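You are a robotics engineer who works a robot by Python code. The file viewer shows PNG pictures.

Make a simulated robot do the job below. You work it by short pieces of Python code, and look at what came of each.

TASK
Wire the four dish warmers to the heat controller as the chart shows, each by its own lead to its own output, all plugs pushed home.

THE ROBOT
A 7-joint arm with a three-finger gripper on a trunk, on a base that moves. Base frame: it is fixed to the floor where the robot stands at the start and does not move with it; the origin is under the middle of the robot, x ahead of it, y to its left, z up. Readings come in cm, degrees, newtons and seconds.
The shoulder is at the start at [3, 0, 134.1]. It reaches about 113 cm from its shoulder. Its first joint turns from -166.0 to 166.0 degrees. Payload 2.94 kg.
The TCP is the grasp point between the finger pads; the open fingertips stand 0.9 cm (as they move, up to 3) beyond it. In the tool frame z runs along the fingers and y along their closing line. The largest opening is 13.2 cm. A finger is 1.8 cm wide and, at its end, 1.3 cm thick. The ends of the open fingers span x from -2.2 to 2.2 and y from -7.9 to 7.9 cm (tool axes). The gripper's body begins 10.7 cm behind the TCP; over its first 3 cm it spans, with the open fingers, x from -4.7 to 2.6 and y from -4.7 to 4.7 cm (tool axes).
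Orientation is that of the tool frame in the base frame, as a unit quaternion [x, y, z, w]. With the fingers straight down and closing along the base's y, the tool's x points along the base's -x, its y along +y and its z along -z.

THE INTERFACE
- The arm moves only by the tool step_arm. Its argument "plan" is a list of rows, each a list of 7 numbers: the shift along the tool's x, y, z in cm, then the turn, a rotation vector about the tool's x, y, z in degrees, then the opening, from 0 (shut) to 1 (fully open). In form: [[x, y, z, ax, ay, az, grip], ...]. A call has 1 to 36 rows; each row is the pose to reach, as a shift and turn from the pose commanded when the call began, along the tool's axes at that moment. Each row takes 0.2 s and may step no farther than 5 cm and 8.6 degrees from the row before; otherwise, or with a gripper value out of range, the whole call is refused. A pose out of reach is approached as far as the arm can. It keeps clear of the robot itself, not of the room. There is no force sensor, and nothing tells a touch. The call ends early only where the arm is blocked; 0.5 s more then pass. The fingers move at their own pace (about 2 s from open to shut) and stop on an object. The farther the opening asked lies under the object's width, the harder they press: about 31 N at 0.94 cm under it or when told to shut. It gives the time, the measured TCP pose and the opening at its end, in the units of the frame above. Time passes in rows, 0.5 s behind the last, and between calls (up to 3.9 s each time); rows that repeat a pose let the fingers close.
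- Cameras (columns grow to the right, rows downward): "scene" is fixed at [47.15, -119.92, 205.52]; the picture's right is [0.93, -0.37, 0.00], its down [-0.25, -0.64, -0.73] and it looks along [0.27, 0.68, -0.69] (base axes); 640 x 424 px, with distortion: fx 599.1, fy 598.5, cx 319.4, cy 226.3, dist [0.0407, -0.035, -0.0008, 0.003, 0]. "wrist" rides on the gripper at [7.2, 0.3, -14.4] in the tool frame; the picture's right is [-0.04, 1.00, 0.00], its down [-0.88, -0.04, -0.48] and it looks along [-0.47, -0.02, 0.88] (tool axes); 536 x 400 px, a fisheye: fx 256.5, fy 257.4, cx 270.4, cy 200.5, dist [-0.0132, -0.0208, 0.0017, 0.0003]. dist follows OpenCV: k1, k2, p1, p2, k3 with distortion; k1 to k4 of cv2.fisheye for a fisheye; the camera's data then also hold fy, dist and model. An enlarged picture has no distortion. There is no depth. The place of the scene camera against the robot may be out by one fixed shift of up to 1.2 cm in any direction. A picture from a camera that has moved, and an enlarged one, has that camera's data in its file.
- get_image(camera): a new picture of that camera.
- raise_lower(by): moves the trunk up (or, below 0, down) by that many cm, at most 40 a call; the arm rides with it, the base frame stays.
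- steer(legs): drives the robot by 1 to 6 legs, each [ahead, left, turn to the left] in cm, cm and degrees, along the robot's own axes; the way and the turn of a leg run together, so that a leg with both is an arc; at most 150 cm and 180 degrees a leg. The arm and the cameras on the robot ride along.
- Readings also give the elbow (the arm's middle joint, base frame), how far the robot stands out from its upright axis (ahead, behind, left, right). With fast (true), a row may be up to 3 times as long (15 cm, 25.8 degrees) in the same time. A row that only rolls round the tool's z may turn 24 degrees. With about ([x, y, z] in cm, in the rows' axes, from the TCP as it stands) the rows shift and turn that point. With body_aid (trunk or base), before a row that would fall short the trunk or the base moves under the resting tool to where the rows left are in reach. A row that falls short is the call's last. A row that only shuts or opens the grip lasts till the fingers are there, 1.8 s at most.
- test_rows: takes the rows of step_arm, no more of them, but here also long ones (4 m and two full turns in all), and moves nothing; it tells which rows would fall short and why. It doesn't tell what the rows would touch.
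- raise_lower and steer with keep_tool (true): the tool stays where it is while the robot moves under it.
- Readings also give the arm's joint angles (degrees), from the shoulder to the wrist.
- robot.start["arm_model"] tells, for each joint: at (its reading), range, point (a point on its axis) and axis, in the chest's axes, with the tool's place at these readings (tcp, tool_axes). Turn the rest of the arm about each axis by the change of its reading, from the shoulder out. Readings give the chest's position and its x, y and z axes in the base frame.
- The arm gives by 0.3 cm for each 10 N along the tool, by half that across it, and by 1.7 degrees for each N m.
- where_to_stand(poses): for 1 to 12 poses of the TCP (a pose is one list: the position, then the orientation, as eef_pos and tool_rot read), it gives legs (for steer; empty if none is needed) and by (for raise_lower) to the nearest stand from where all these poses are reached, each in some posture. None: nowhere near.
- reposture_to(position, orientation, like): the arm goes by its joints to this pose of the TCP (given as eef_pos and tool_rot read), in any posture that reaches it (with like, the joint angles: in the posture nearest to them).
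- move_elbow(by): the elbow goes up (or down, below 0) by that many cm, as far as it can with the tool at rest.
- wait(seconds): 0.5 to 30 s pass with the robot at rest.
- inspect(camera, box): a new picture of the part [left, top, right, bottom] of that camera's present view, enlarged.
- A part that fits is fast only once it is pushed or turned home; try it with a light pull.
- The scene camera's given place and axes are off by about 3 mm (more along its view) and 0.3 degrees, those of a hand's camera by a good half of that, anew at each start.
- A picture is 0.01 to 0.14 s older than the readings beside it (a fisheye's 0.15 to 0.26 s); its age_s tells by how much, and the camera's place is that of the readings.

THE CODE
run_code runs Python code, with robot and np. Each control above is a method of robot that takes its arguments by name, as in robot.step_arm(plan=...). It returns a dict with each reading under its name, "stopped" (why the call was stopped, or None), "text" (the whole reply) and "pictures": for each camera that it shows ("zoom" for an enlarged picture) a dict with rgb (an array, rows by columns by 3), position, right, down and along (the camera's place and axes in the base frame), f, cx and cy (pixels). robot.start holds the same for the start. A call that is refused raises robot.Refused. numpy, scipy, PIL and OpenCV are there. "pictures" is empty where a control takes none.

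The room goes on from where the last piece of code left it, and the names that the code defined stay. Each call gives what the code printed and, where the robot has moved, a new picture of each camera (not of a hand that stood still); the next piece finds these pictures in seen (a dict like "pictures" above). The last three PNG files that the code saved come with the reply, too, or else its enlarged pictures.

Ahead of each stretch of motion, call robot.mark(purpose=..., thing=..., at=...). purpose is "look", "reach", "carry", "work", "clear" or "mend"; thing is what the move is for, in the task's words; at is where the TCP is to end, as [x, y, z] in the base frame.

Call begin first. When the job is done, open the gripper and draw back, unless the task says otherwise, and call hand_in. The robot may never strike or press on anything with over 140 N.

Request:
begin()

```text
The code runs in /workdir/runs/start0.
time: 0.0
eef_pos: [35.11, -39.52, 114.54]
tool_rot: [0.0, 1.0, 0.0, 0.0]
gripper_width: 13.19
joint angles: [51.0, 10.1, 28.8, 101.8, 0.1, 39.1, -51.1]
elbow: [16.31, -16.48, 170.83]
trunk travel left (down, up): [-40.4, 13.6]
robot x, y, heading: [-0.07, 0.33, -0.0]
stands out: [41.7, 27.0, 27.0, 48.4]
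chest position: [0.44, -0.26, 133.92]
chest axes: [[1.0, 0.0, -0.0029], [0.0, 1.0, 0.002], [0.0029, -0.002, 1.0]]
at 0 s; pictures: scene, wrist
```

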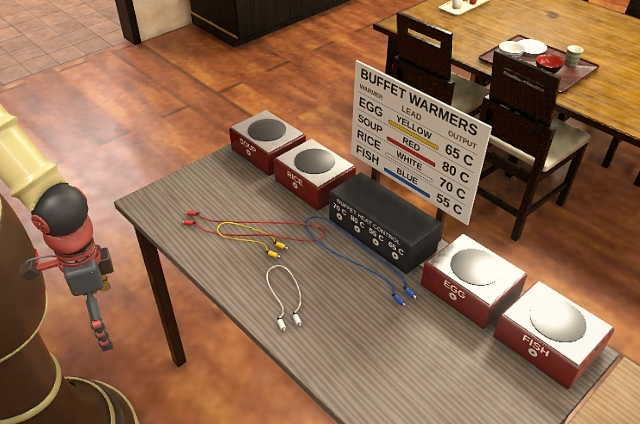

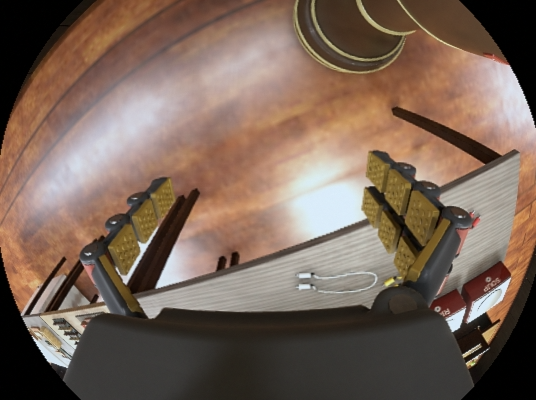

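```python
import json
print({k:(v if k!='pictures' else None) for k,v in robot.start.items()})
for k,v in robot.start['pictures'].items(): print(k,{a:b for a,b in v.items() if a!='rgb'})
r=robot.inspect(camera='scene',box=[340,50,500,230])
r=robot.inspect(camera='scene',box=[320,165,450,285])
r=robot.inspect(camera='scene',box=[170,190,330,340])
print(r['text'])
```

```text
{'stopped': None, 'text': 'time: 0.0\neef_pos: [35.11, -39.52, 114.54]\ntool_rot: [0.0, 1.0, 0.0, 0.0]\ngripper_width: 13.19\njoint angles: [51.0, 10.1, 28.8, 101.8, 0.1, 39.1, -51.1]\nelbow: [16.31, -16.48, 170.83]\ntrunk travel left (down, up): [-40.4, 13.6]\nrobot x, y, heading: [-0.07, 0.33, -0.0]\nstands out: [41.7, 27.0, 27.0, 48.4]\nchest position: [0.44, -0.26, 133.92]\nchest axes: [[1.0, 0.0, -0.0029], [0.0, 1.0, 0.002], [0.0029, -0.002, 1.0]]', 'time': 0.0, 'eef_pos': [35.11, -39.52, 114.54], 'tool_rot': [0.0, 1.0, 0.0, 0.0], 'gripper_width': 13.19, 'joint angles': [51.0, 10.1, 28.8, 101.8, 0.1, 39.1, -51.1], 'elbow': [16.31, -16.48, 170.83], 'trunk travel left (down, up)': [-40.4, 13.6], 'robot x, y, heading': [-0.07, 0.33, -0.0], 'stands out': [41.7, 27.0, 27.0, 48.4], 'chest position': [0.44, -0.26, 133.92], 'chest axes': [[1.0, 0.0, -0.0029], [0.0, 1.0, 0.002], [0.0029, -0.002, 1.0]], 'pictures': None, 'arm_model': {'at': [51.01, 10.13, 28.79, 101.83, 0.1, 39.08, -51.08], 'range': [[-164.0, 164.0], [-84.0, 118.0], [-26.0, 95.0], [2.0, 147.0], [-164.0, 164.0], [-115.0, 115.0], [-172.0, 172.0]], 'point': [[2.66, 0.23, -17.69], [2.61, 0.27, 0.11], [5.02, -2.74, 22.14], [15.85, -16.15, 36.98], [23.16, -25.16, 29.42], [34.39, -39.01, 7.74], [34.43, -39.03, 0.74]], 'axis': [[0.0029, -0.002, -1.0], [0.7773, 0.6292, 0.001], [0.7773, 0.6292, 0.001], [0.7773, 0.6292, 0.001], [0.4003, -0.4933, -0.7723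], [0.7781, 0.6281, 0.0021], [0.0055, -0.0035, -1.0]], 'slides': [False, False, False, False, False, False, False], 'tcp': [34.54, -39.1, -19.06], 'tool_axes': [[-1.0, 0.0002, -0.0055], [0.0002, 1.0, -0.0035], [0.0055, -0.0035, -1.0]]}}
scene {'position': array([  47.15, -119.92,  205.52]), 'right': array([ 0.9288, -0.3705,  0.    ]), 'down': array([-0.2545, -0.638 , -0.7268]), 'along': array([ 0.2693,  0.6751, -0.6869]), 'f': 599.1, 'cx': 319.4, 'cy': 226.3, 'fy': 598.5, 'dist': array([ 0.0407, -0.035 , -0.0008,  0.003 ,  0.    ]), 'model': 'radial', 'age_s': 0.04}
wrist {'position': array([ 28.02, -39.11, 128.88]), 'right': array([ 4.460e-02,  9.991e-01, -2.000e-04]), 'down': array([ 0.8791, -0.0392,  0.475 ]), 'along': array([ 0.4746, -0.0213, -0.88  ]), 'f': 256.5, 'cx': 270.4, 'cy': 200.5, 'fy': 257.4, 'dist': array([-0.0132, -0.0208,  0.0017,  0.0003]), 'model': 'fisheye', 'age_s': 0.186}
2.81 times; it has an f, cx and cy of its own
at 0 s; pictures: 002_zoom.png, 003_zoom.png, 004_zoom.png
```

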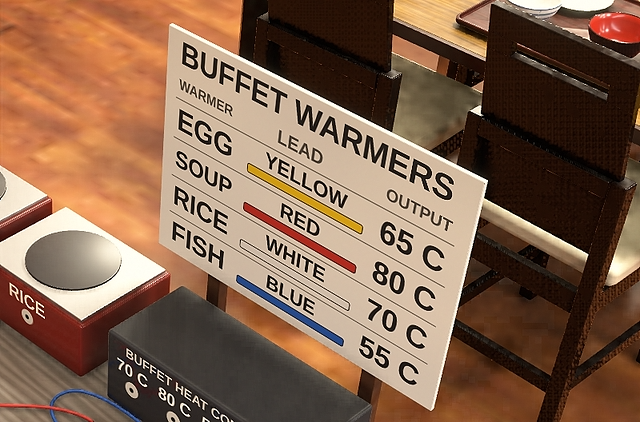

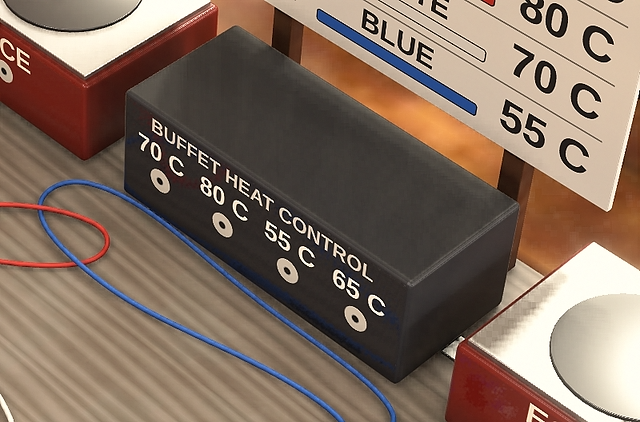

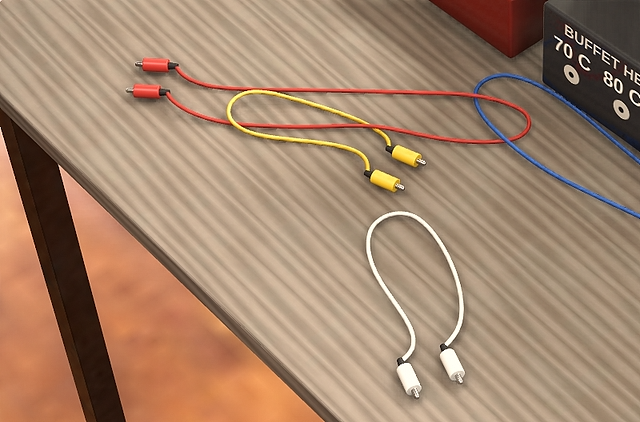

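```python
Z={}
def zoom(name,box,cam='scene'):
    r=robot.inspect(camera=cam,box=box); Z[name]=r['pictures']['zoom']; return Z[name]
zoom('red',[175,195,255,248]);zoom('yel',[240,205,340,271]);zoom('white',[250,275,330,340])
```

```text
at 0 s; pictures: 005_zoom.png, 006_zoom.png, 007_zoom.png
```

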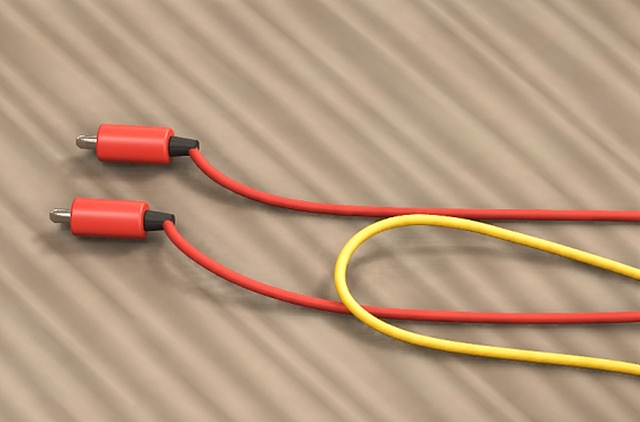

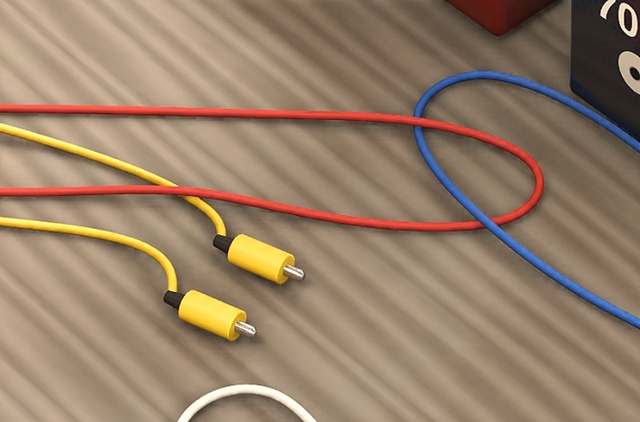

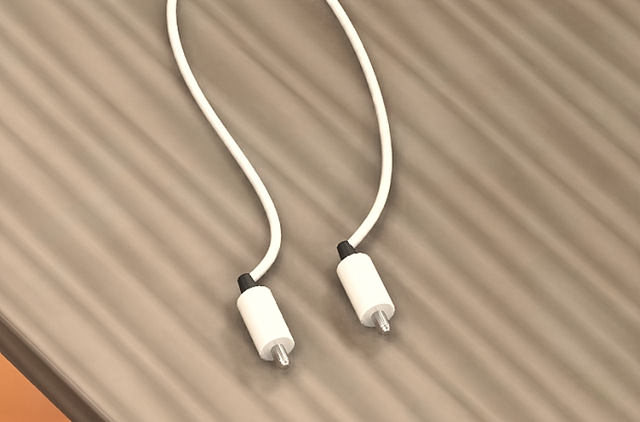

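```python
zoom('blue',[360,255,460,321]);zoom('left',[220,105,365,215]);zoom('right',[410,230,625,395])
```

```text
at 0 s; pictures: 008_zoom.png, 009_zoom.png, 010_zoom.png
```

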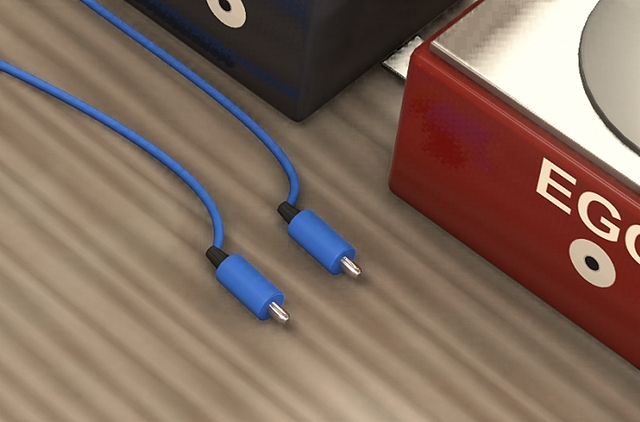

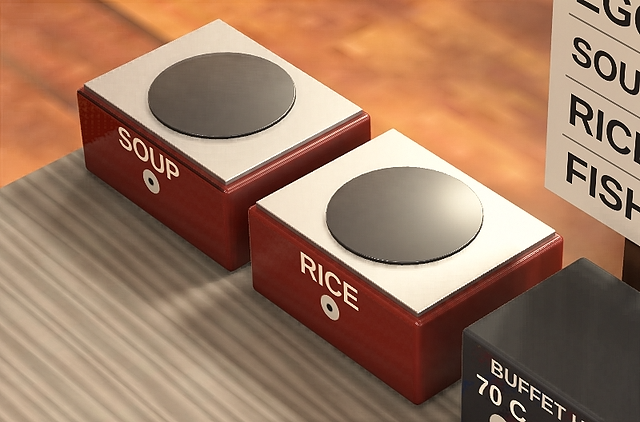

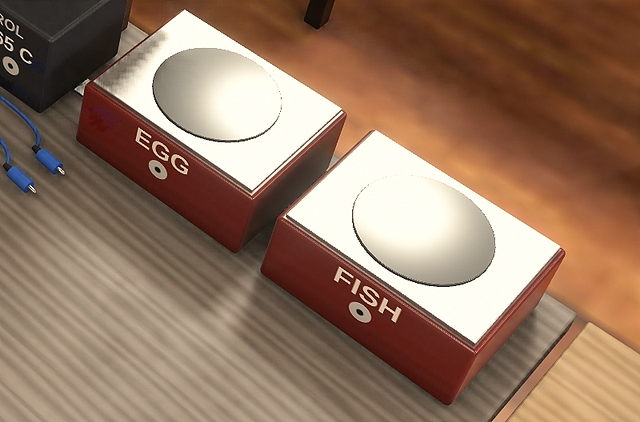

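```python
import cv2
from scipy.spatial.transform import Rotation as Rot
from PIL import Image
def ray(p,u,v):
    fy=p.get('fy',p['f']); m=p.get('model',None); d=p.get('dist',None)
    K=np.array([[p['f'],0,p['cx']],[0,fy,p['cy']],[0,0,1.]])
    pt=np.array([[[u,v]]],float)
    if m=='fisheye':
        xd=(u-p['cx'])/p['f']; yd=(v-p['cy'])/fy; td=np.hypot(xd,yd); t=td
        for _ in range(30): t=td/(1+d[0]*t**2+d[1]*t**4+d[2]*t**6+d[3]*t**8)
        s=np.sin(t)/max(td,1e-9); c=np.array([xd*s,yd*s,np.cos(t)])
    elif d is not None and m=='radial':
        x,y=cv2.undistortPoints(pt,K,np.array(d,float))[0,0]; c=np.array([x,y,1])
    else: c=np.array([(u-p['cx'])/p['f'],(v-p['cy'])/fy,1])
    w=c[0]*np.array(p['right'])+c[1]*np.array(p['down'])+c[2]*np.array(p['along'])
    return np.array(p['position'],float),w/np.linalg.norm(w)
def proj(p,X):
    X=np.array(X,float)-p['position']; c=np.array([X@p['right'],X@p['down'],X@p['along']])
    fy=p.get('fy',p['f']); m=p.get('model',None); d=p.get('dist',None)
    if m=='fisheye':
        r=np.hypot(c[0],c[1]); t=np.arctan2(r,c[2]); td=t*(1+d[0]*t**2+d[1]*t**4+d[2]*t**6+d[3]*t**8)
        x,y=c[0]/r*td,c[1]/r*td
    else:
        x,y=c[0]/c[2],c[1]/c[2]
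        if m=='radial' and d is not None:
            r2=x*x+y*y; k=1+d[0]*r2+d[1]*r2*r2+d[4]*r2**3
            x,y=x*k+2*d[2]*x*y+d[3]*(r2+2*x*x),y*k+d[2]*(r2+2*y*y)+2*d[3]*x*y
    return np.array([p['f']*x+p['cx'],fy*y+p['cy']])
def onz(p,u,v,z):
    o,d=ray(p,u,v); return o+d*(z-o[2])/d[2]
def onplane(p,u,v,P,n):
    o,d=ray(p,u,v); return o+d*((np.array(P)-o)@n)/(d@n)
def tri(obs):
    A=np.zeros((3,3));b=np.zeros(3);rs=[ray(*o) for o in obs]
    for o,d in rs:
        M=np.eye(3)-np.outer(d,d);A+=M;b+=M@o
    X=np.linalg.solve(A,b)
    return X,[float(np.linalg.norm(np.cross(X-o,d))) for o,d in rs]
np.set_printoptions(precision=2,suppress=True)
a=zoom('w0',[285,245,395,315],'wrist');print({k:v for k,v in a.items() if k!='rgb'})
zoom('w1',[430,130,536,250],'wrist');zoom('w2',[420,240,536,350],'wrist')
print({k:v for k,v in Z['white'].items() if k!='rgb'})
```

```text
{'position': array([ 28.02, -39.11, 128.88]), 'right': array([ 0.04,  1.  , -0.  ]), 'down': array([ 0.88, -0.04,  0.47]), 'along': array([ 0.47, -0.02, -0.88]), 'f': 1028.3, 'cx': -59.1, 'cy': -94.6, 'age_s': 0.186}
{'position': array([  47.15, -119.92,  205.52]), 'right': array([ 0.93, -0.37,  0.  ]), 'down': array([-0.25, -0.64, -0.73]), 'along': array([ 0.27,  0.68, -0.69]), 'f': 3891.7, 'cx': 511.0, 'cy': -316.5, 'age_s': 0.04}
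at 0 s; pictures: 011_zoom.png, 012_zoom.png, 013_zoom.png
```

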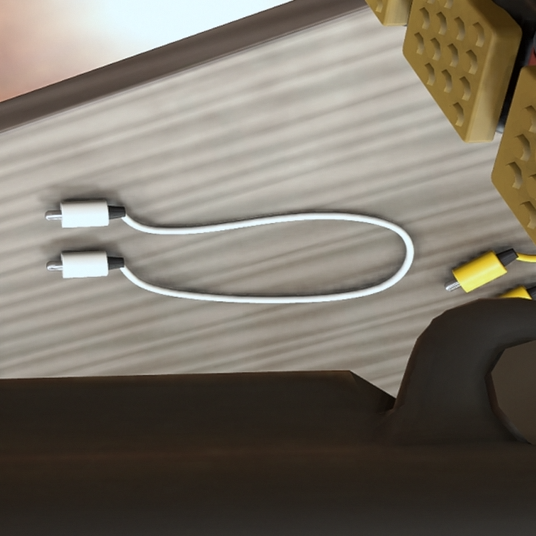

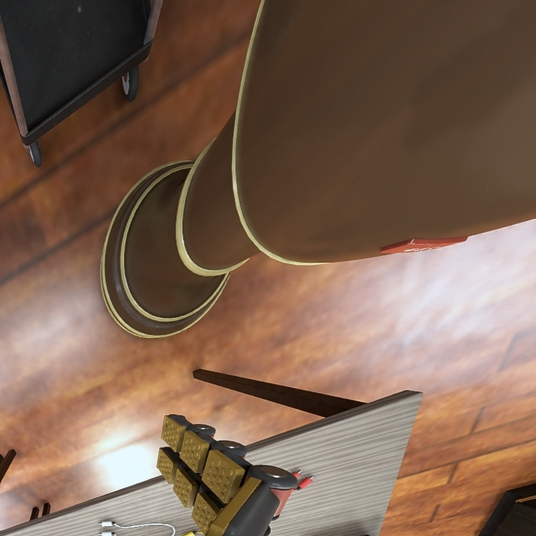

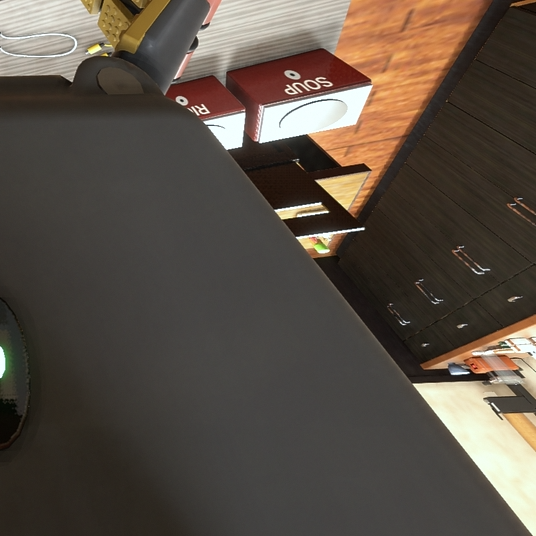

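```python
w,s=Z['w0'],Z['white']
for a,b in [((46,215),(285,364)),((85,213),(266,322)),((125,212),(245,277)),((47,265),(386,329)),((85,264),(366,289)),((124,262),(343,244))]:
    print(tri([(w,*a),(s,*b)]))
print(tri([(w,447,288),(Z['yel'],255,331)]))
S0=robot.start['pictures']['scene']
print('corner',tri([(Z['w1'],422,392),(S0,114,202)]))
print('soup',tri([(Z['w2'],292,74),(Z['left'],152,181)]))
print('rice',tri([(Z['w2'],182,100),(Z['left'],330,307)]))
```

```text
(array([ 71.85, -34.69,  86.08]), [0.5870592132067382, 0.5870592132067419])
(array([ 71.88, -32.47,  85.96]), [0.5637259205844427, 0.5637259205844204])
(array([ 71.83, -30.21,  86.03]), [0.5646735008171996, 0.5646735008172121])
(array([ 75.96, -34.58,  86.01]), [0.6262598190932045, 0.6262598190932164])
(array([ 75.98, -32.38,  85.92]), [0.5538253212502084, 0.5538253212502254])
(array([ 75.89, -30.08,  85.97]), [0.5795182611790816, 0.5795182611790884])
(array([ 79.14, -10.44,  85.79]), [0.6509905153326916, 0.650990515332685])
corner (array([40.22, 34.82, 81.99]), [0.5510107261488423, 0.5510107261488587])
soup (array([84.69, 35.6 , 88.35]), [0.6335583855219951, 0.6335583855220005])
rice (array([92.68, 13.69, 88.76]), [0.6391578416873313, 0.6391578416873385])
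at 0 s; pictures: none, as the robot has not moved
```

```python
def topview(p,z,x0,x1,y0,y1,ppc=6):
    xs=np.arange(x1,x0,-1/ppc); ys=np.arange(y1,y0,-1/ppc)
    Y,X=np.meshgrid(ys,xs); P=np.stack([X,Y,np.full_like(X,z)],-1).reshape(-1,3)
    uv=projN(p,P).reshape(X.shape+(2,)).astype(np.float32)
    im=cv2.remap(p['rgb'],uv[...,0],uv[...,1],cv2.INTER_CUBIC)
    return im
def projN(p,P):
    X=np.array(P,float)-p['position']; c=np.stack([X@p['right'],X@p['down'],X@p['along']],0)
    fy=p.get('fy',p['f']); m=p.get('model',None); d=p.get('dist',None)
    if m=='fisheye':
        r=np.hypot(c[0],c[1])+1e-12; t=np.arctan2(r,c[2]); td=t*(1+d[0]*t**2+d[1]*t**4+d[2]*t**6+d[3]*t**8)
        x,y=c[0]/r*td,c[1]/r*td
    else:
        x,y=c[0]/c[2],c[1]/c[2]
        if m=='radial' and d is not None:
            r2=x*x+y*y; k=1+d[0]*r2+d[1]*r2*r2+d[4]*r2**3
            x,y=x*k+2*d[2]*x*y+d[3]*(r2+2*x*x),y*k+d[2]*(r2+2*y*y)+2*d[3]*x*y
    return np.stack([p['f']*x+p['cx'],fy*y+p['cy']],-1)
def gridded(im,x0,x1,y0,y1,ppc,step=10):
    im=im.copy()
    for x in range(int(np.ceil(x0/step)*step),int(x1)+1,step):
        r=int((x1-x)*ppc); cv2.line(im,(0,r),(im.shape[1],r),(0,255,255),1); cv2.putText(im,str(x),(2,r-2),0,0.4,(255,255,255),1)
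    for y in range(int(np.ceil(y0/step)*step),int(y1)+1,step):
        c=int((y1-y)*ppc); cv2.line(im,(c,0),(c,im.shape[0]),(0,255,255),1); cv2.putText(im,str(y),(c+2,12),0,0.4,(255,255,255),1)
    return im
b=(30,150,-95,60);im=gridded(topview(S0,85,*b,7),*b,7);Image.fromarray(im).save('top.png')
zt=85
for n,pts in {'left':[(86,170),(232,271),(255,290),(417,404)],'right':[(77,141),(236,252),(262,272),(449,406)]}.items():
    print(n,[onz(Z[n],*q,zt) for q in pts])
print([onz(S0,*q,zt) for q in [(114,202),(335,423),(225,146),(329,220),(407,274)]])
```

```text
left [array([80.81, 44.81, 85.  ]), array([88.29, 26.49, 85.  ]), array([89.27, 23.39, 85.  ]), array([96.53,  5.24, 85.  ])]
right [array([110.97, -32.48,  85.  ]), array([118.39, -50.67,  85.  ]), array([119.39, -53.61,  85.  ]), array([126.59, -72.09,  85.  ])]
[array([40.11, 31.8 , 85.  ]), array([ 74.48, -60.42,  85.  ]), array([79.26, 47.51, 85.  ]), array([98.05,  0.  , 85.  ]), array([109.38, -27.63,  85.  ])]
at 0 s; pictures: top.png
```

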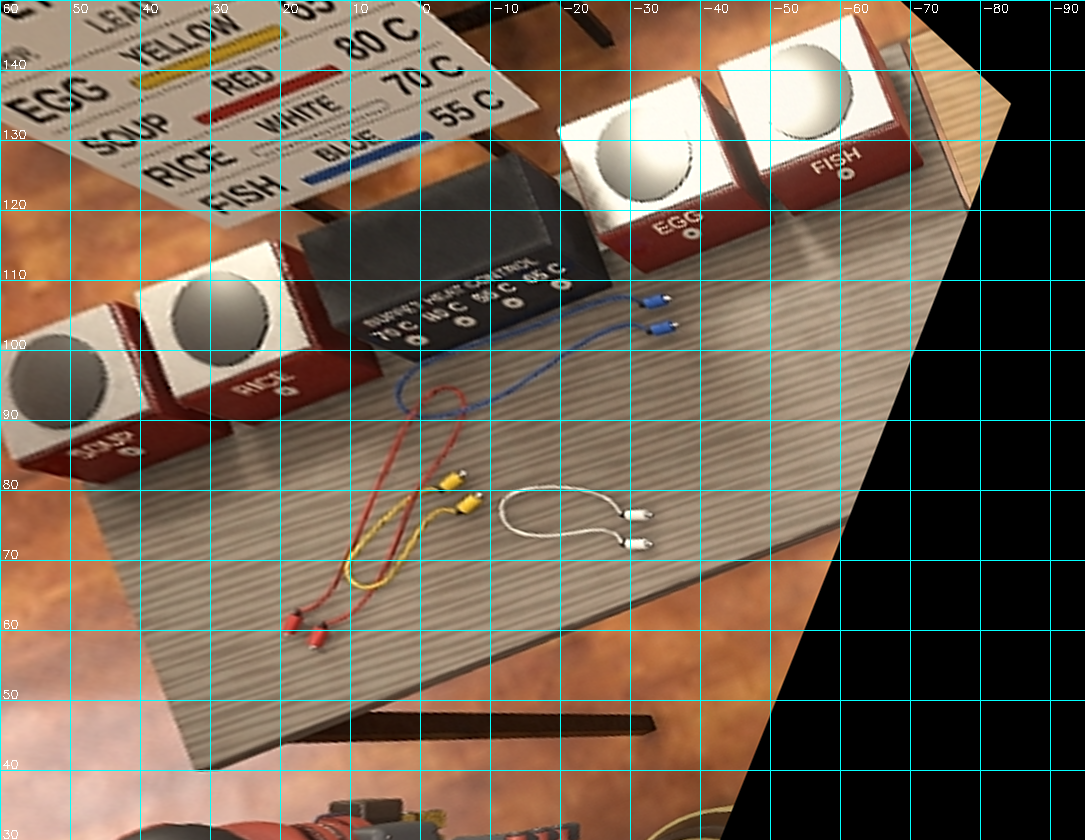

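```python
zoom('grip',[40,240,160,360]);zoom('wl',[70,160,210,330],'wrist');zoom('wr',[340,130,490,330],'wrist')
```

```text
at 0 s; pictures: 014_zoom.png, 015_zoom.png, 016_zoom.png
```

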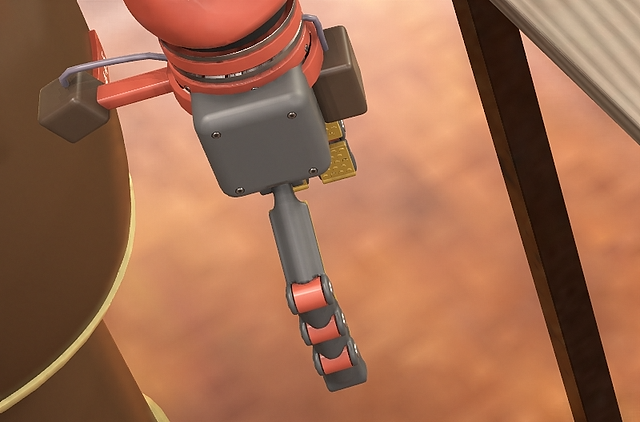

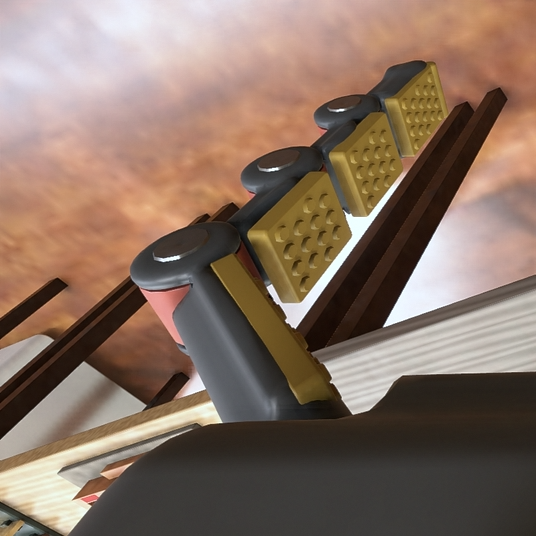

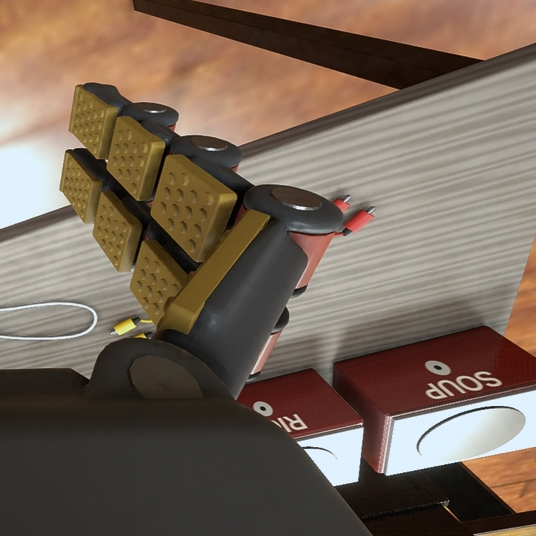

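```python
zoom('ctl',[322,205,422,275]);zoom('egg',[415,255,515,335]);zoom('fish',[490,310,590,392])
```

```text
at 0 s; pictures: 017_zoom.png, 018_zoom.png, 019_zoom.png
```

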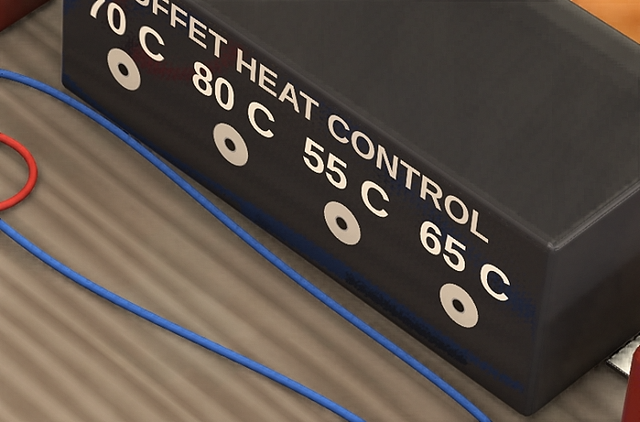

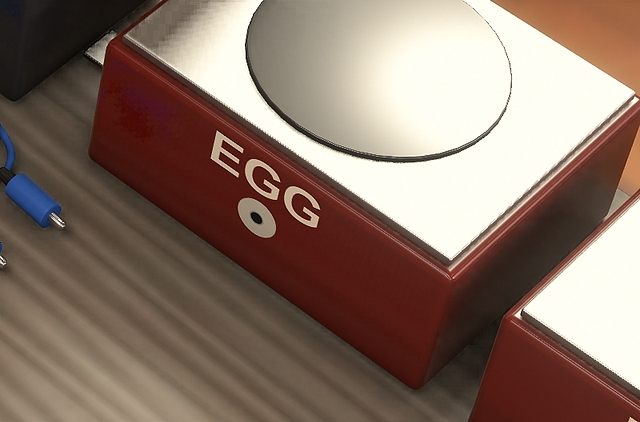

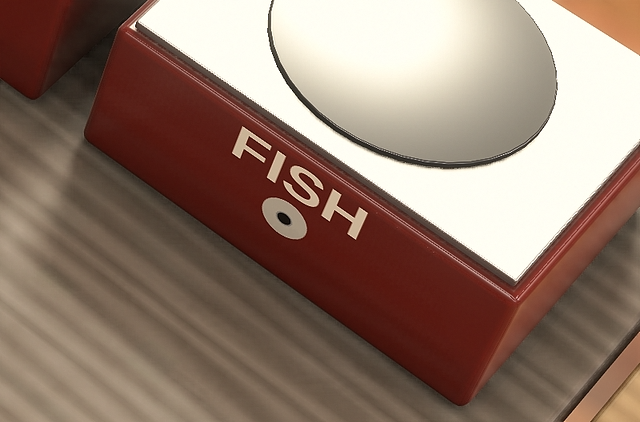

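```python
sock_px={'SOUP':(254,152),'RICE':(295,185),'70':(341,217),'80':(358,229),'55':(375,242),'65':(393,255),'EGG':(453,296),'FISH':(532,352)}
def ring_center(p,uv,rad=40,dbg=None):
    im=p['rgb'].astype(float); u,v=int(round(uv[0])),int(round(uv[1]))
    u0,v0=max(u-rad,0),max(v-rad,0)
    sub=im[v0:v+rad,u0:u+rad]; g=sub[...,1]
    lo,hi=np.percentile(g,20),np.percentile(g,97); m=(g>(lo+hi)/2).astype(np.uint8)
    cs,h=cv2.findContours(m,cv2.RETR_CCOMP,cv2.CHAIN_APPROX_NONE); best=None
    for i,c in enumerate(cs):
        if h[0][i][3]==-1 and h[0][i][2]!=-1 and len(c)>20:
            e=cv2.fitEllipse(c); fill=cv2.contourArea(c)/(np.pi*e[1][0]*e[1][1]/4)
            d=np.hypot(e[0][0]+u0-uv[0],e[0][1]+v0-uv[1])
            if best is None or d<best[0]: best=(d,e,fill,c[:,0,:]+[u0,v0])
    d,e,fill,c=best
    return np.array([e[0][0]+u0,e[0][1]+v0]),e[1],fill,c
SS={}
tiles=[]
for n,(u,v) in sock_px.items():
    p=robot.inspect(camera='scene',box=[u-53,v-35,u+53,v+35])['pictures']['zoom']
    o,d=ray(S0,u,v); uv=proj(p,o+d*150)
    c,ax,fill,cont=ring_center(p,uv,45); SS[n]=(p,c,cont); print(n,uv,c,ax,round(fill,3))
    t=p['rgb'][int(c[1])-40:int(c[1])+40,int(c[0])-40:int(c[0])+40]; tiles.append(cv2.resize(t,None,fx=3,fy=3,interpolation=cv2.INTER_CUBIC))
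Image.fromarray(np.vstack([np.hstack(tiles[:4]),np.hstack(tiles[4:])])).save('socks.png')
TH=np.radians(21.5);Uh=np.array([np.cos(TH),np.sin(TH),0]);Xh=np.array([np.sin(TH),-np.cos(TH),0])
for n,(p,c,cont) in SS.items():
    P=onplane(p,*c,Uh*91.3,Uh); Q=np.array([onplane(p,*q,Uh*91.3,Uh) for q in cont]); print(n,P,'x',round(P@Xh,2),'ring dia',np.ptp(Q@Xh).round(2),np.ptp(Q[:,2]).round(2))
def plen(p,pts,z=85.2):
    P=np.array([onz(p,*q,z) for q in pts]); return np.linalg.norm(np.diff(P,axis=0),axis=1).sum()
def z4(pts): return [(170+u/2.81-33.9,190+v/2.81) for u,v in pts]
zz=robot.inspect(camera='scene',box=[170,190,330,340])['pictures']['zoom']
print('white',plen(zz,[(401,359),(413,345),(408,315),(385,285),(368,250),(375,222),(400,212),(430,228),(455,270),(462,305),(455,335),(444,345)]))
print('yellow',plen(zz,[(367,171),(360,155),(330,145),(270,139),(238,128),(229,112),(237,96),(255,91),(290,100),(350,118),(382,132),(390,147)]))
print('red',plen(zz,[(178,66),(190,80),(220,88),(300,90),(400,92),(480,96),(515,105),(529,122),(515,138),(480,142),(430,137),(370,127),(300,126),(235,124),(190,113),(168,93)]))
print('blue',plen(S0,[(404,287),(405,280),(398,268),(380,256),(360,243),(340,228),(322,218),(312,217),(305,222),(309,231),(322,244),(345,259),(370,270),(388,279),(394,287),(393,294)]))
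Image.fromarray(np.vstack([np.hstack(tiles[:4]),np.hstack(tiles[4:])])).save('socks.png')
```

```text
SOUP [319.73 210.8 ] [318.37 193.86] (17.799697875976562, 32.381858825683594) 0.768
RICE [319.86 210.69] [319.59 211.61] (20.73951530456543, 42.85904312133789) 0.997
70 [320.29 210.88] [310.   207.02] (23.810060501098633, 45.4793586730957) 0.998
80 [320.39 211.07] [314.53 210.25] (25.022476196289062, 46.9132194519043) 0.998
55 [320.3 211. ] [323.52 210.32] (26.15253257751465, 48.17319107055664) 0.998
65 [320.81 210.8 ] [332.51 214.27] (27.43195152282715, 49.5928955078125) 0.999
EGG [320.78 210.89] [319.01 212.13] (30.536239624023438, 53.2387580871582) 0.999
FISH [320.89 210.86] [325.51 213.12] (34.501468658447266, 61.2100830078125) 1.0
SOUP [85.38 32.35 92.28] x 1.19 ring dia 1.64 2.01
RICE [92.58 14.08 89.25] x 20.83 ring dia 2.14 2.2
70 [99.63 -3.81 89.16] x 40.06 ring dia 2.18 2.22
80 [102.23 -10.41  89.12] x 47.16 ring dia 2.17 2.23
55 [104.82 -17.    89.08] x 54.24 ring dia 2.2 2.22
65 [107.42 -23.6   89.02] x 61.33 ring dia 2.22 2.22
EGG [114.48 -41.5   88.9 ] x 80.57 ring dia 2.2 2.21
FISH [122.84 -62.73  88.76] x 103.39 ring dia 2.21 2.23
white 39.64169472920446
yellow 40.2828259669619
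red 81.23812633073406
blue 80.07487986209243
at 0 s; pictures: socks.png
```

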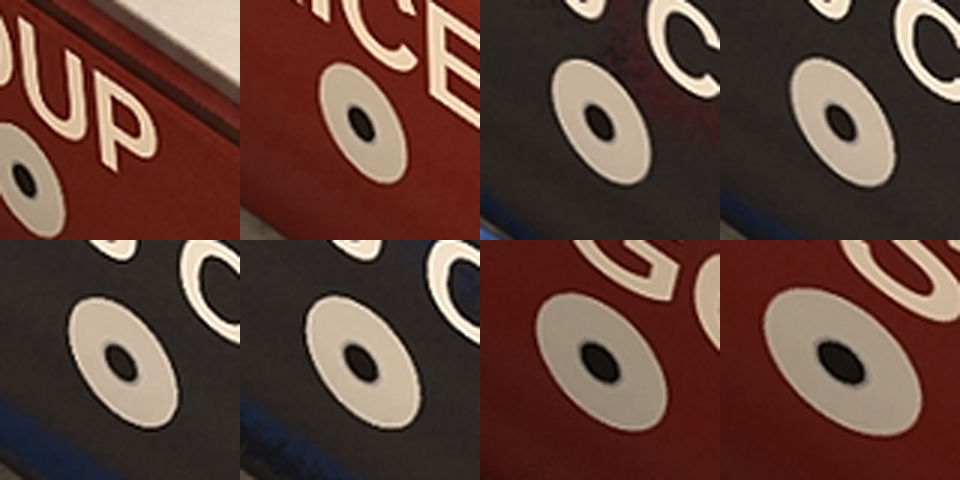

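```python
p=SS['SOUP'][0]; c,ax,fill,cont=ring_center(p,(286,214),45); SS['SOUP']=(p,c,cont); print(c,ax,fill)
# plane through sockets at a common height
for z in (89.0,):
    P=np.array([onz(SS[n][0],*SS[n][1],z) for n in SS]); k=np.polyfit(P[:,1],P[:,0],1); print(P,np.degrees(np.arctan(-k[0])),P[:,0]-np.polyval(k,P[:,1]))
TH=np.arctan(-k[0]);Uh=np.array([np.cos(TH),np.sin(TH),0]);Xh=np.array([np.sin(TH),-np.cos(TH),0]);Zh=np.array([0,0,1.])
U0=np.mean(P@Uh);print(U0)
def T(P): P=np.array(P); return np.array([P@Xh,P@Uh-U0,P[2]])
def B(x,U,z): return Xh*x+Uh*(U+U0)+Zh*z
print('box foot',T(onplane(Z['ctl'],527,414,Uh*U0,Uh)),'top',T(onplane(Z['ctl'],553,248,Uh*U0,Uh)))
print('egg foot',T(onplane(Z['egg'],90,158,Uh*U0,Uh)),'top',T(onplane(Z['egg'],108,45,Uh*U0,Uh)))
zp=85.6
for n,pic,a,b in [('B1','blue',(360,273),(281,206)),('B2','blue',(289,319),(210,251)),('Y1','yel',(304,275),(215,239)),('Y2','yel',(256,331),(166,295)),('R1','red',(77,141),(198,146)),('R2','red',(50,215),(174,220)),('W1','white',(285,364),(245,277)),('W2','white',(386,329),(343,244))]:
    A=onz(Z[pic],*a,zp);Bb=onz(Z[pic],*b,zp);d=A-Bb
    print(n,(A+Bb)/2,T((A+Bb)/2),'yaw',np.degrees(np.arctan2(d[1],d[0])).round(1),'len',np.linalg.norm(d).round(2))
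print('edge',[T(onz(S0,*q,84.9)) for q in [(114,202),(335,423)]])
def quat(yaw,roll=0,pitch=0):
    R=Rot.from_euler('z',yaw,degrees=True)*Rot.from_euler('y',pitch,degrees=True)*Rot.from_euler('x',roll,degrees=True)*Rot.from_quat([0,1,0,0]); return R
poses=[list(B(103.5,-2,91.3))+list(quat(21.5).as_quat()),list(B(54,-2,91.3))+list(quat(21.5).as_quat()),list(B(70,-4,88))+list(quat(-85).as_quat()),list(B(35,-21,88))+list(quat(-60).as_quat())]
print(robot.where_to_stand(poses=poses)['text'])
```

```text
[286.16 212.46] (17.95452117919922, 40.7901496887207) 0.9961749436611151
[[ 84.37  35.78  89.  ]
 [ 92.68  14.37  89.  ]
 [ 99.7   -3.65  89.  ]
 [102.28 -10.3   89.  ]
 [104.86 -16.93  89.  ]
 [107.44 -23.58  89.  ]
 [114.42 -41.57  89.  ]
 [122.69 -62.85  89.  ]] 21.228749333691518 [-0.   -0.01  0.01  0.01  0.01  0.   -0.01 -0.  ]
91.60691027993184
box foot [65.38  0.   85.42] top [65.46  0.   96.  ]
egg foot [70.47  0.   85.13] top [70.37 -0.   93.33]
B1 [106.75 -34.1   85.6 ] [70.44 -4.45 85.6 ] yaw -73.3 len 4.55
B2 [102.96 -35.17  85.6 ] [70.06 -8.37 85.6 ] yaw -72.9 len 4.54
Y1 [81.1 -5.2 85.6] [ 34.21 -17.89  85.6 ] yaw -50.8 len 4.61
Y2 [78.02 -7.66 85.6 ] [ 35.39 -21.65  85.6 ] yaw -50.0 len 4.58
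R1 [61.01 17.38 85.6 ] [  5.89 -28.44  85.6 ] yaw 154.8 len 4.59
R2 [59.21 13.72 85.6 ] [  8.65 -31.44  85.6 ] yaw 154.9 len 4.62
W1 [ 72.29 -31.49  85.6 ] [ 55.53 -35.63  85.6 ] yaw -89.1 len 4.47
W2 [ 76.38 -31.37  85.6 ] [ 56.9  -31.77  85.6 ] yaw -88.4 len 4.46
edge [array([-15.24, -42.67,  84.9 ]), array([ 83.25, -44.02,  84.9 ])]
legs: [[52.5, -45.0, 0.0]]
by: 0.0
at 0 s; pictures: scene, wrist
```

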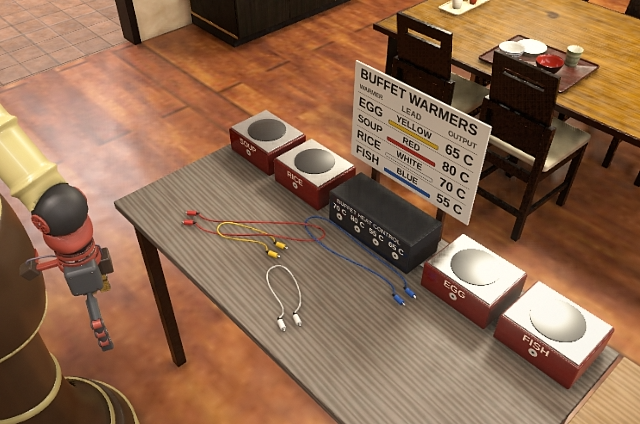

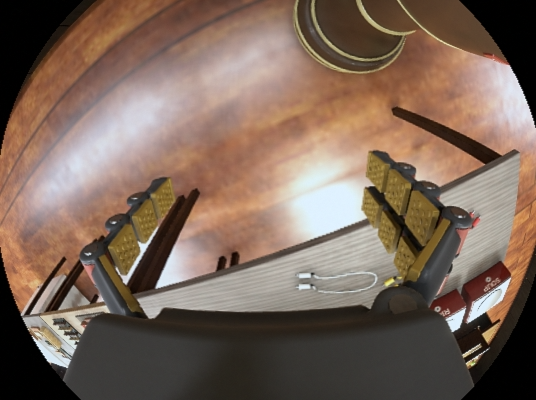

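```python
W0=robot.start['pictures']['wrist']
zoom('wleft',[0,200,220,400],'wrist')
im=W0['rgb'].copy()
for x,U,z in [(72,-75,0),(111,-40,85),(111,-40,111),(130,-40,85),(115,-44,85),(100,-75,0),(72,-102,0)]:
    q=proj(W0,B(x,U,z)); print((x,U,z),q); cv2.circle(im,tuple(int(a) for a in q),3,(0,255,0),-1)
Image.fromarray(cv2.resize(im,None,fx=2,fy=2,interpolation=cv2.INTER_CUBIC)).save('w.png');Image.fromarray(Z['wleft']['rgb']).save('wl.png')
```

```text
(72, -75, 0) [227.66 103.11]
(111, -40, 85) [135.71 307.34]
(111, -40, 111) [109.49 374.57]
(130, -40, 85) [104.72 312.63]
(115, -44, 85) [120.37 300.86]
(100, -75, 0) [181.42 127.26]
(72, -102, 0) [204.74  56.99]
at 0 s; pictures: w.png, wl.png
```

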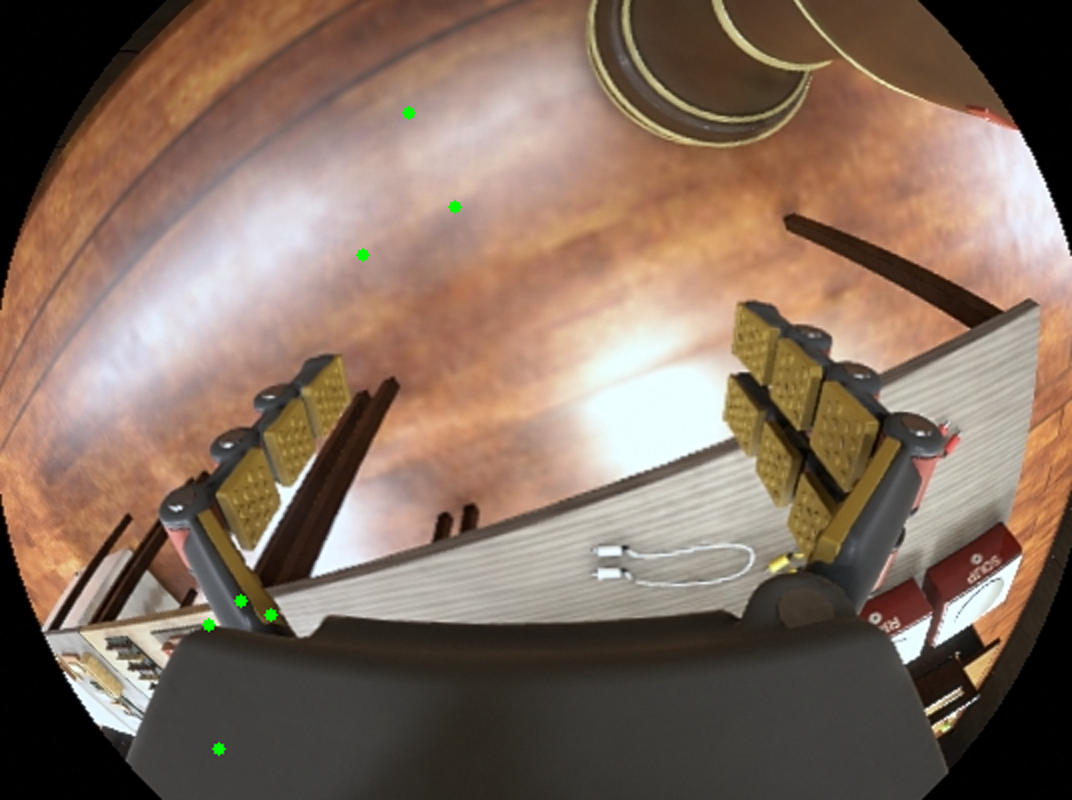

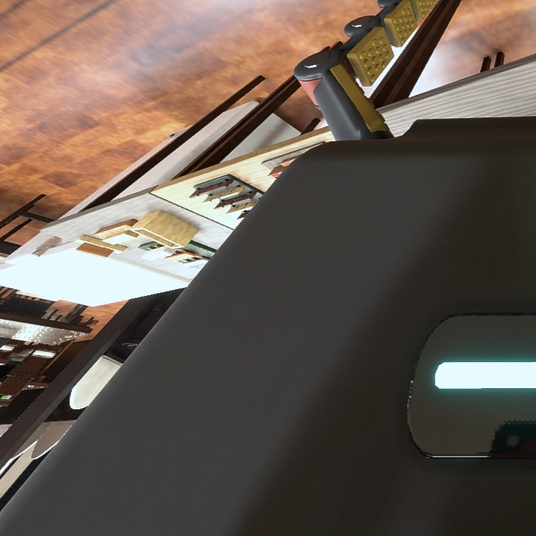

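```python
from scipy.interpolate import PchipInterpolator
from scipy.spatial.transform import Slerp
class St: pass
st=St(); st.p=np.array(robot.start['eef_pos']); st.R=Rot.from_quat(robot.start['tool_rot']); st.g=1.0; st.last=robot.start
def ypr(R):
    return (R*Rot.from_quat([0,1,0,0]).inv()).as_euler('ZYX',degrees=True)
def path_rows(wps,vmax=4.0,wmax=7.5,ease=True,smooth=0.0,nmin=1):
    """wps: list of (pos,(yaw,pitch,roll),grip); a smooth path from the commanded pose"""
    e0=ypr(st.R)
    if hasattr(st,'yaw'): e0[0]+=360*round((st.yaw-e0[0])/360)
    K=np.array([np.r_[st.p,e0,st.g]]+[np.r_[w[0],w[1],w[2]] for w in wps])
    d=np.maximum(np.linalg.norm(np.diff(K[:,:3],axis=0),axis=1)/vmax,np.linalg.norm(np.diff(K[:,3:6],axis=0),axis=1)/wmax)
    s=np.r_[0,np.cumsum(np.maximum(d,1e-3))]
    f=PchipInterpolator(s,K,axis=0) if len(K)>2 else (lambda t: K[0]+(K[1]-K[0])*(np.array(t)[:,None]/s[-1]))
    D=f(np.linspace(0,s[-1],600))
    c=np.r_[0,np.cumsum(np.maximum(np.maximum(np.linalg.norm(np.diff(D[:,:3],axis=0),axis=1)/vmax,np.linalg.norm(np.diff(D[:,3:6],axis=0),axis=1)/wmax),1e-9))]
    n=max(nmin,int(np.ceil(c[-1]+(1.6 if ease and c[-1]>1 else 0))))
    w=np.ones(n)
    if ease and n>=4: w[0]=0.5;w[-1]=0.3;w[-2]=0.7
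    elif ease and n>=2: w[-1]=0.5
    t=np.cumsum(w)/w.sum()*c[-1]
    return np.stack([np.interp(t,c,D[:,i]) for i in range(7)],1)
def to_plan(Q):
    rows=[]
    for q in Q:
        R=quat(q[3],q[5],q[4]); rows.append([float(a) for a in np.r_[st.R.inv().apply(q[:3]-st.p),(st.R.inv()*R).as_rotvec(degrees=True),np.clip(q[6],0,1)]])
    return rows
def show(r):
    print('t',r['time'],'pos',r['eef_pos'],'T',T(r['eef_pos']),'ypr',ypr(Rot.from_quat(r['tool_rot'])),'w',r['gripper_width'],'stopped',r['stopped'],'\n  joints',r['joint angles'],'err',np.array(r['eef_pos'])-st.p)
def send(Q):
    for i in range(0,len(Q),36):
        q=Q[i:i+36]; r=robot.step_arm(plan=to_plan(q)); st.last=r
        st.p=q[-1,:3].copy(); st.R=quat(q[-1,3],q[-1,5],q[-1,4]); st.g=q[-1,6]; st.yaw=q[-1,3]; show(r)
        if r['stopped'] or 'short' in r['text']: print(r['text']); break
    return r
def go(wps,**k): return send(path_rows(wps,**k))
def test(wps,**k): print(robot.test_rows(plan=to_plan(path_rows(wps,**k)[:36]))['text'])
def resync(r):
    st.p=np.array(r['eef_pos']); st.R=Rot.from_quat(r['tool_rot']); st.last=r
    y=ypr(st.R)[0]; st.yaw=y+360*round((getattr(st,'yaw',y)-y)/360)
GO=3.0/13.2
w=[(np.array([60,0,106.]),(-94,0,0),GO)]
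Q=path_rows(w);print(len(Q));test(w)
```

```text
15
every row is in reach
at 0 s; pictures: scene, wrist
```

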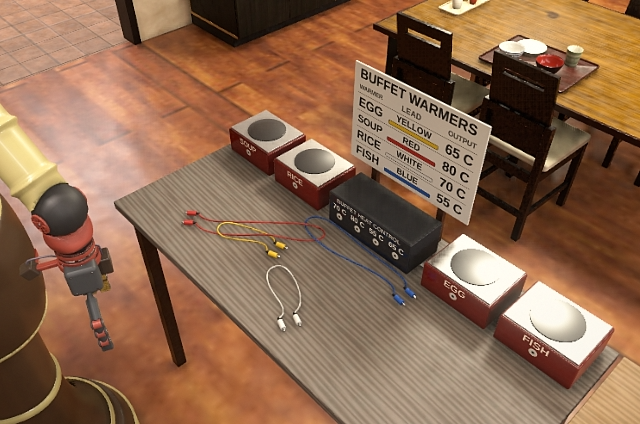

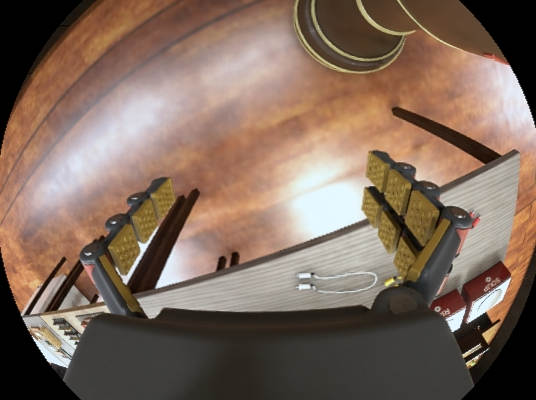

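```python
robot.mark(purpose='reach',thing='blue lead',at=[60,0,106])
r=go(w);print(r['text']); print(r['pictures'].keys())
P1=dict(r['pictures'])
```

```text
t 4.2 pos [59.94, 0.19, 106.17] T [ 21.53 -35.67 106.17] ypr [-93.89   0.08  -0.08] w 3.03 stopped None 
  joints [0.0, 22.7, 30.7, 91.3, 0.2, 34.9, 93.6] err [-0.06  0.19  0.17]
time: 4.2
eef_pos: [59.94, 0.19, 106.17]
tool_rot: [0.731, 0.683, 0.0, -0.001]
gripper_width: 3.03
joint angles: [0.0, 22.7, 30.7, 91.3, 0.2, 34.9, 93.6]
elbow: [32.1, 0.12, 164.61]
joints allow a turn about the tool's z of: [70.0, -260.0]
trunk travel left (down, up): [-40.4, 13.6]
robot x, y, heading: [-0.07, 0.33, -0.0]
stands out: [65.2, 27.0, 27.4, 27.0]
chest position: [0.68, 0.17, 133.9]
chest axes: [[1.0, 0.0, -0.005], [0.0, 1.0, -0.0008], [0.005, 0.0008, 1.0]]
dict_keys([])
at 4 s; pictures: scene, wrist
```

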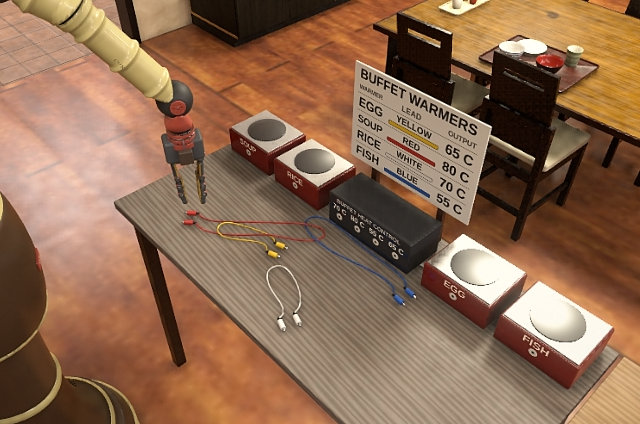

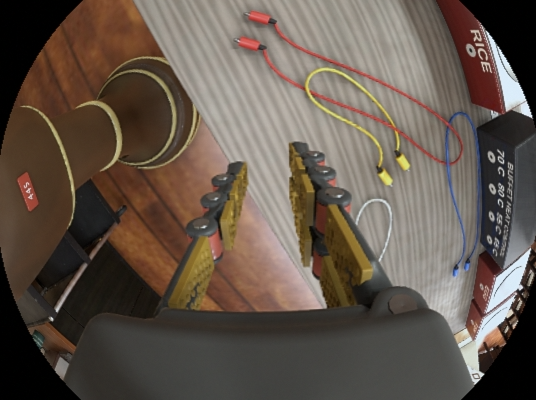

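```python
P1={k:v for k,v in seen.items()}; R1=st.last
print({k:v for k,v in P1['wrist'].items() if k!='rgb'})
zoom('g1',[135,130,245,215]);zoom('g1w',[200,120,350,270],'wrist');zoom('g1r',[215,0,315,70],'wrist')
```

```text
{'position': array([ 60.76,   7.34, 120.59]), 'right': array([ 0.99, -0.11,  0.  ]), 'down': array([-0.1 , -0.88,  0.47]), 'along': array([-0.05, -0.47, -0.88]), 'f': 256.5, 'cx': 270.4, 'cy': 200.5, 'fy': 257.4, 'dist': array([-0.01, -0.02,  0.  ,  0.  ]), 'model': 'fisheye', 'age_s': 0.17}
at 4 s; pictures: 036_zoom.png, 037_zoom.png, 038_zoom.png
```

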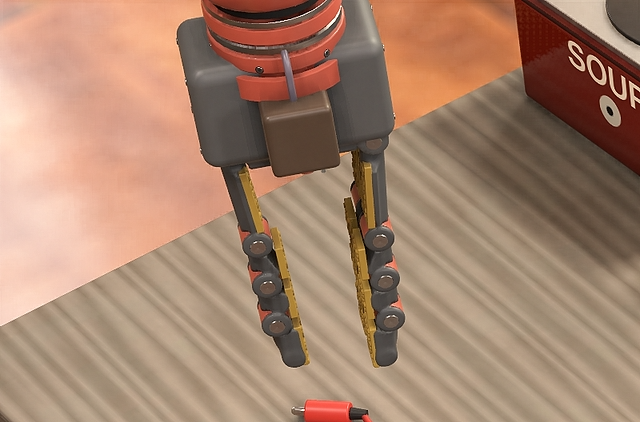

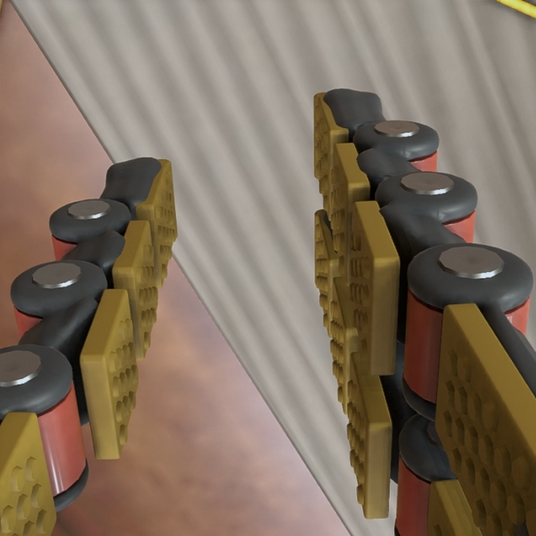

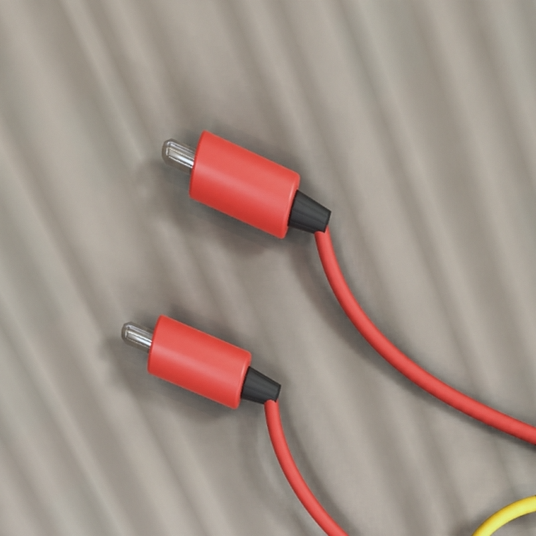

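```python
def toolcam(p,r):
    R=Rot.from_quat(r['tool_rot']).inv(); q=dict(p)
    q['position']=R.apply(p['position']-np.array(r['eef_pos']))
    for k in('right','down','along'): q[k]=R.apply(p[k])
    return q
np.set_printoptions(precision=3,suppress=True)
for p,r in((W0,robot.start),(P1['wrist'],R1)):
    q=toolcam(p,r); print(q['position'],q['right'],q['down'],q['along'])
q=toolcam(Z['g1w'],R1)
ex=np.array([1.,0,0])
for uv,x in[((315,94),2.2),((315,175),.4),((316,211),-.4),((317,288),-2.2),((172,161),.9),((177,232),-.9)]:
    print(uv,onplane(q,*uv,ex*x,ex))
zoom('g1y',[360,135,425,200],'wrist');zoom('g1c',[460,130,530,270],'wrist');zoom('g1t',[225,130,325,230],'wrist')
```

```text
[  7.09   0.41 -14.34] [-0.045  0.999  0.   ] [-0.879 -0.039 -0.475] [-0.475 -0.021  0.88 ]
[  7.209   0.312 -14.411] [-0.042  0.999 -0.002] [-0.879 -0.037 -0.476] [-0.475 -0.018  0.88 ]
(315, 94) [2.2   1.491 3.341]
(315, 175) [0.4  1.48 3.33]
(316, 211) [-0.4    1.488  3.194]
(317, 288) [-2.2    1.482  2.915]
(172, 161) [ 0.9   -1.618  3.206]
(177, 232) [-0.9   -1.677  3.457]
at 4 s; pictures: 039_zoom.png, 040_zoom.png, 041_zoom.png
```

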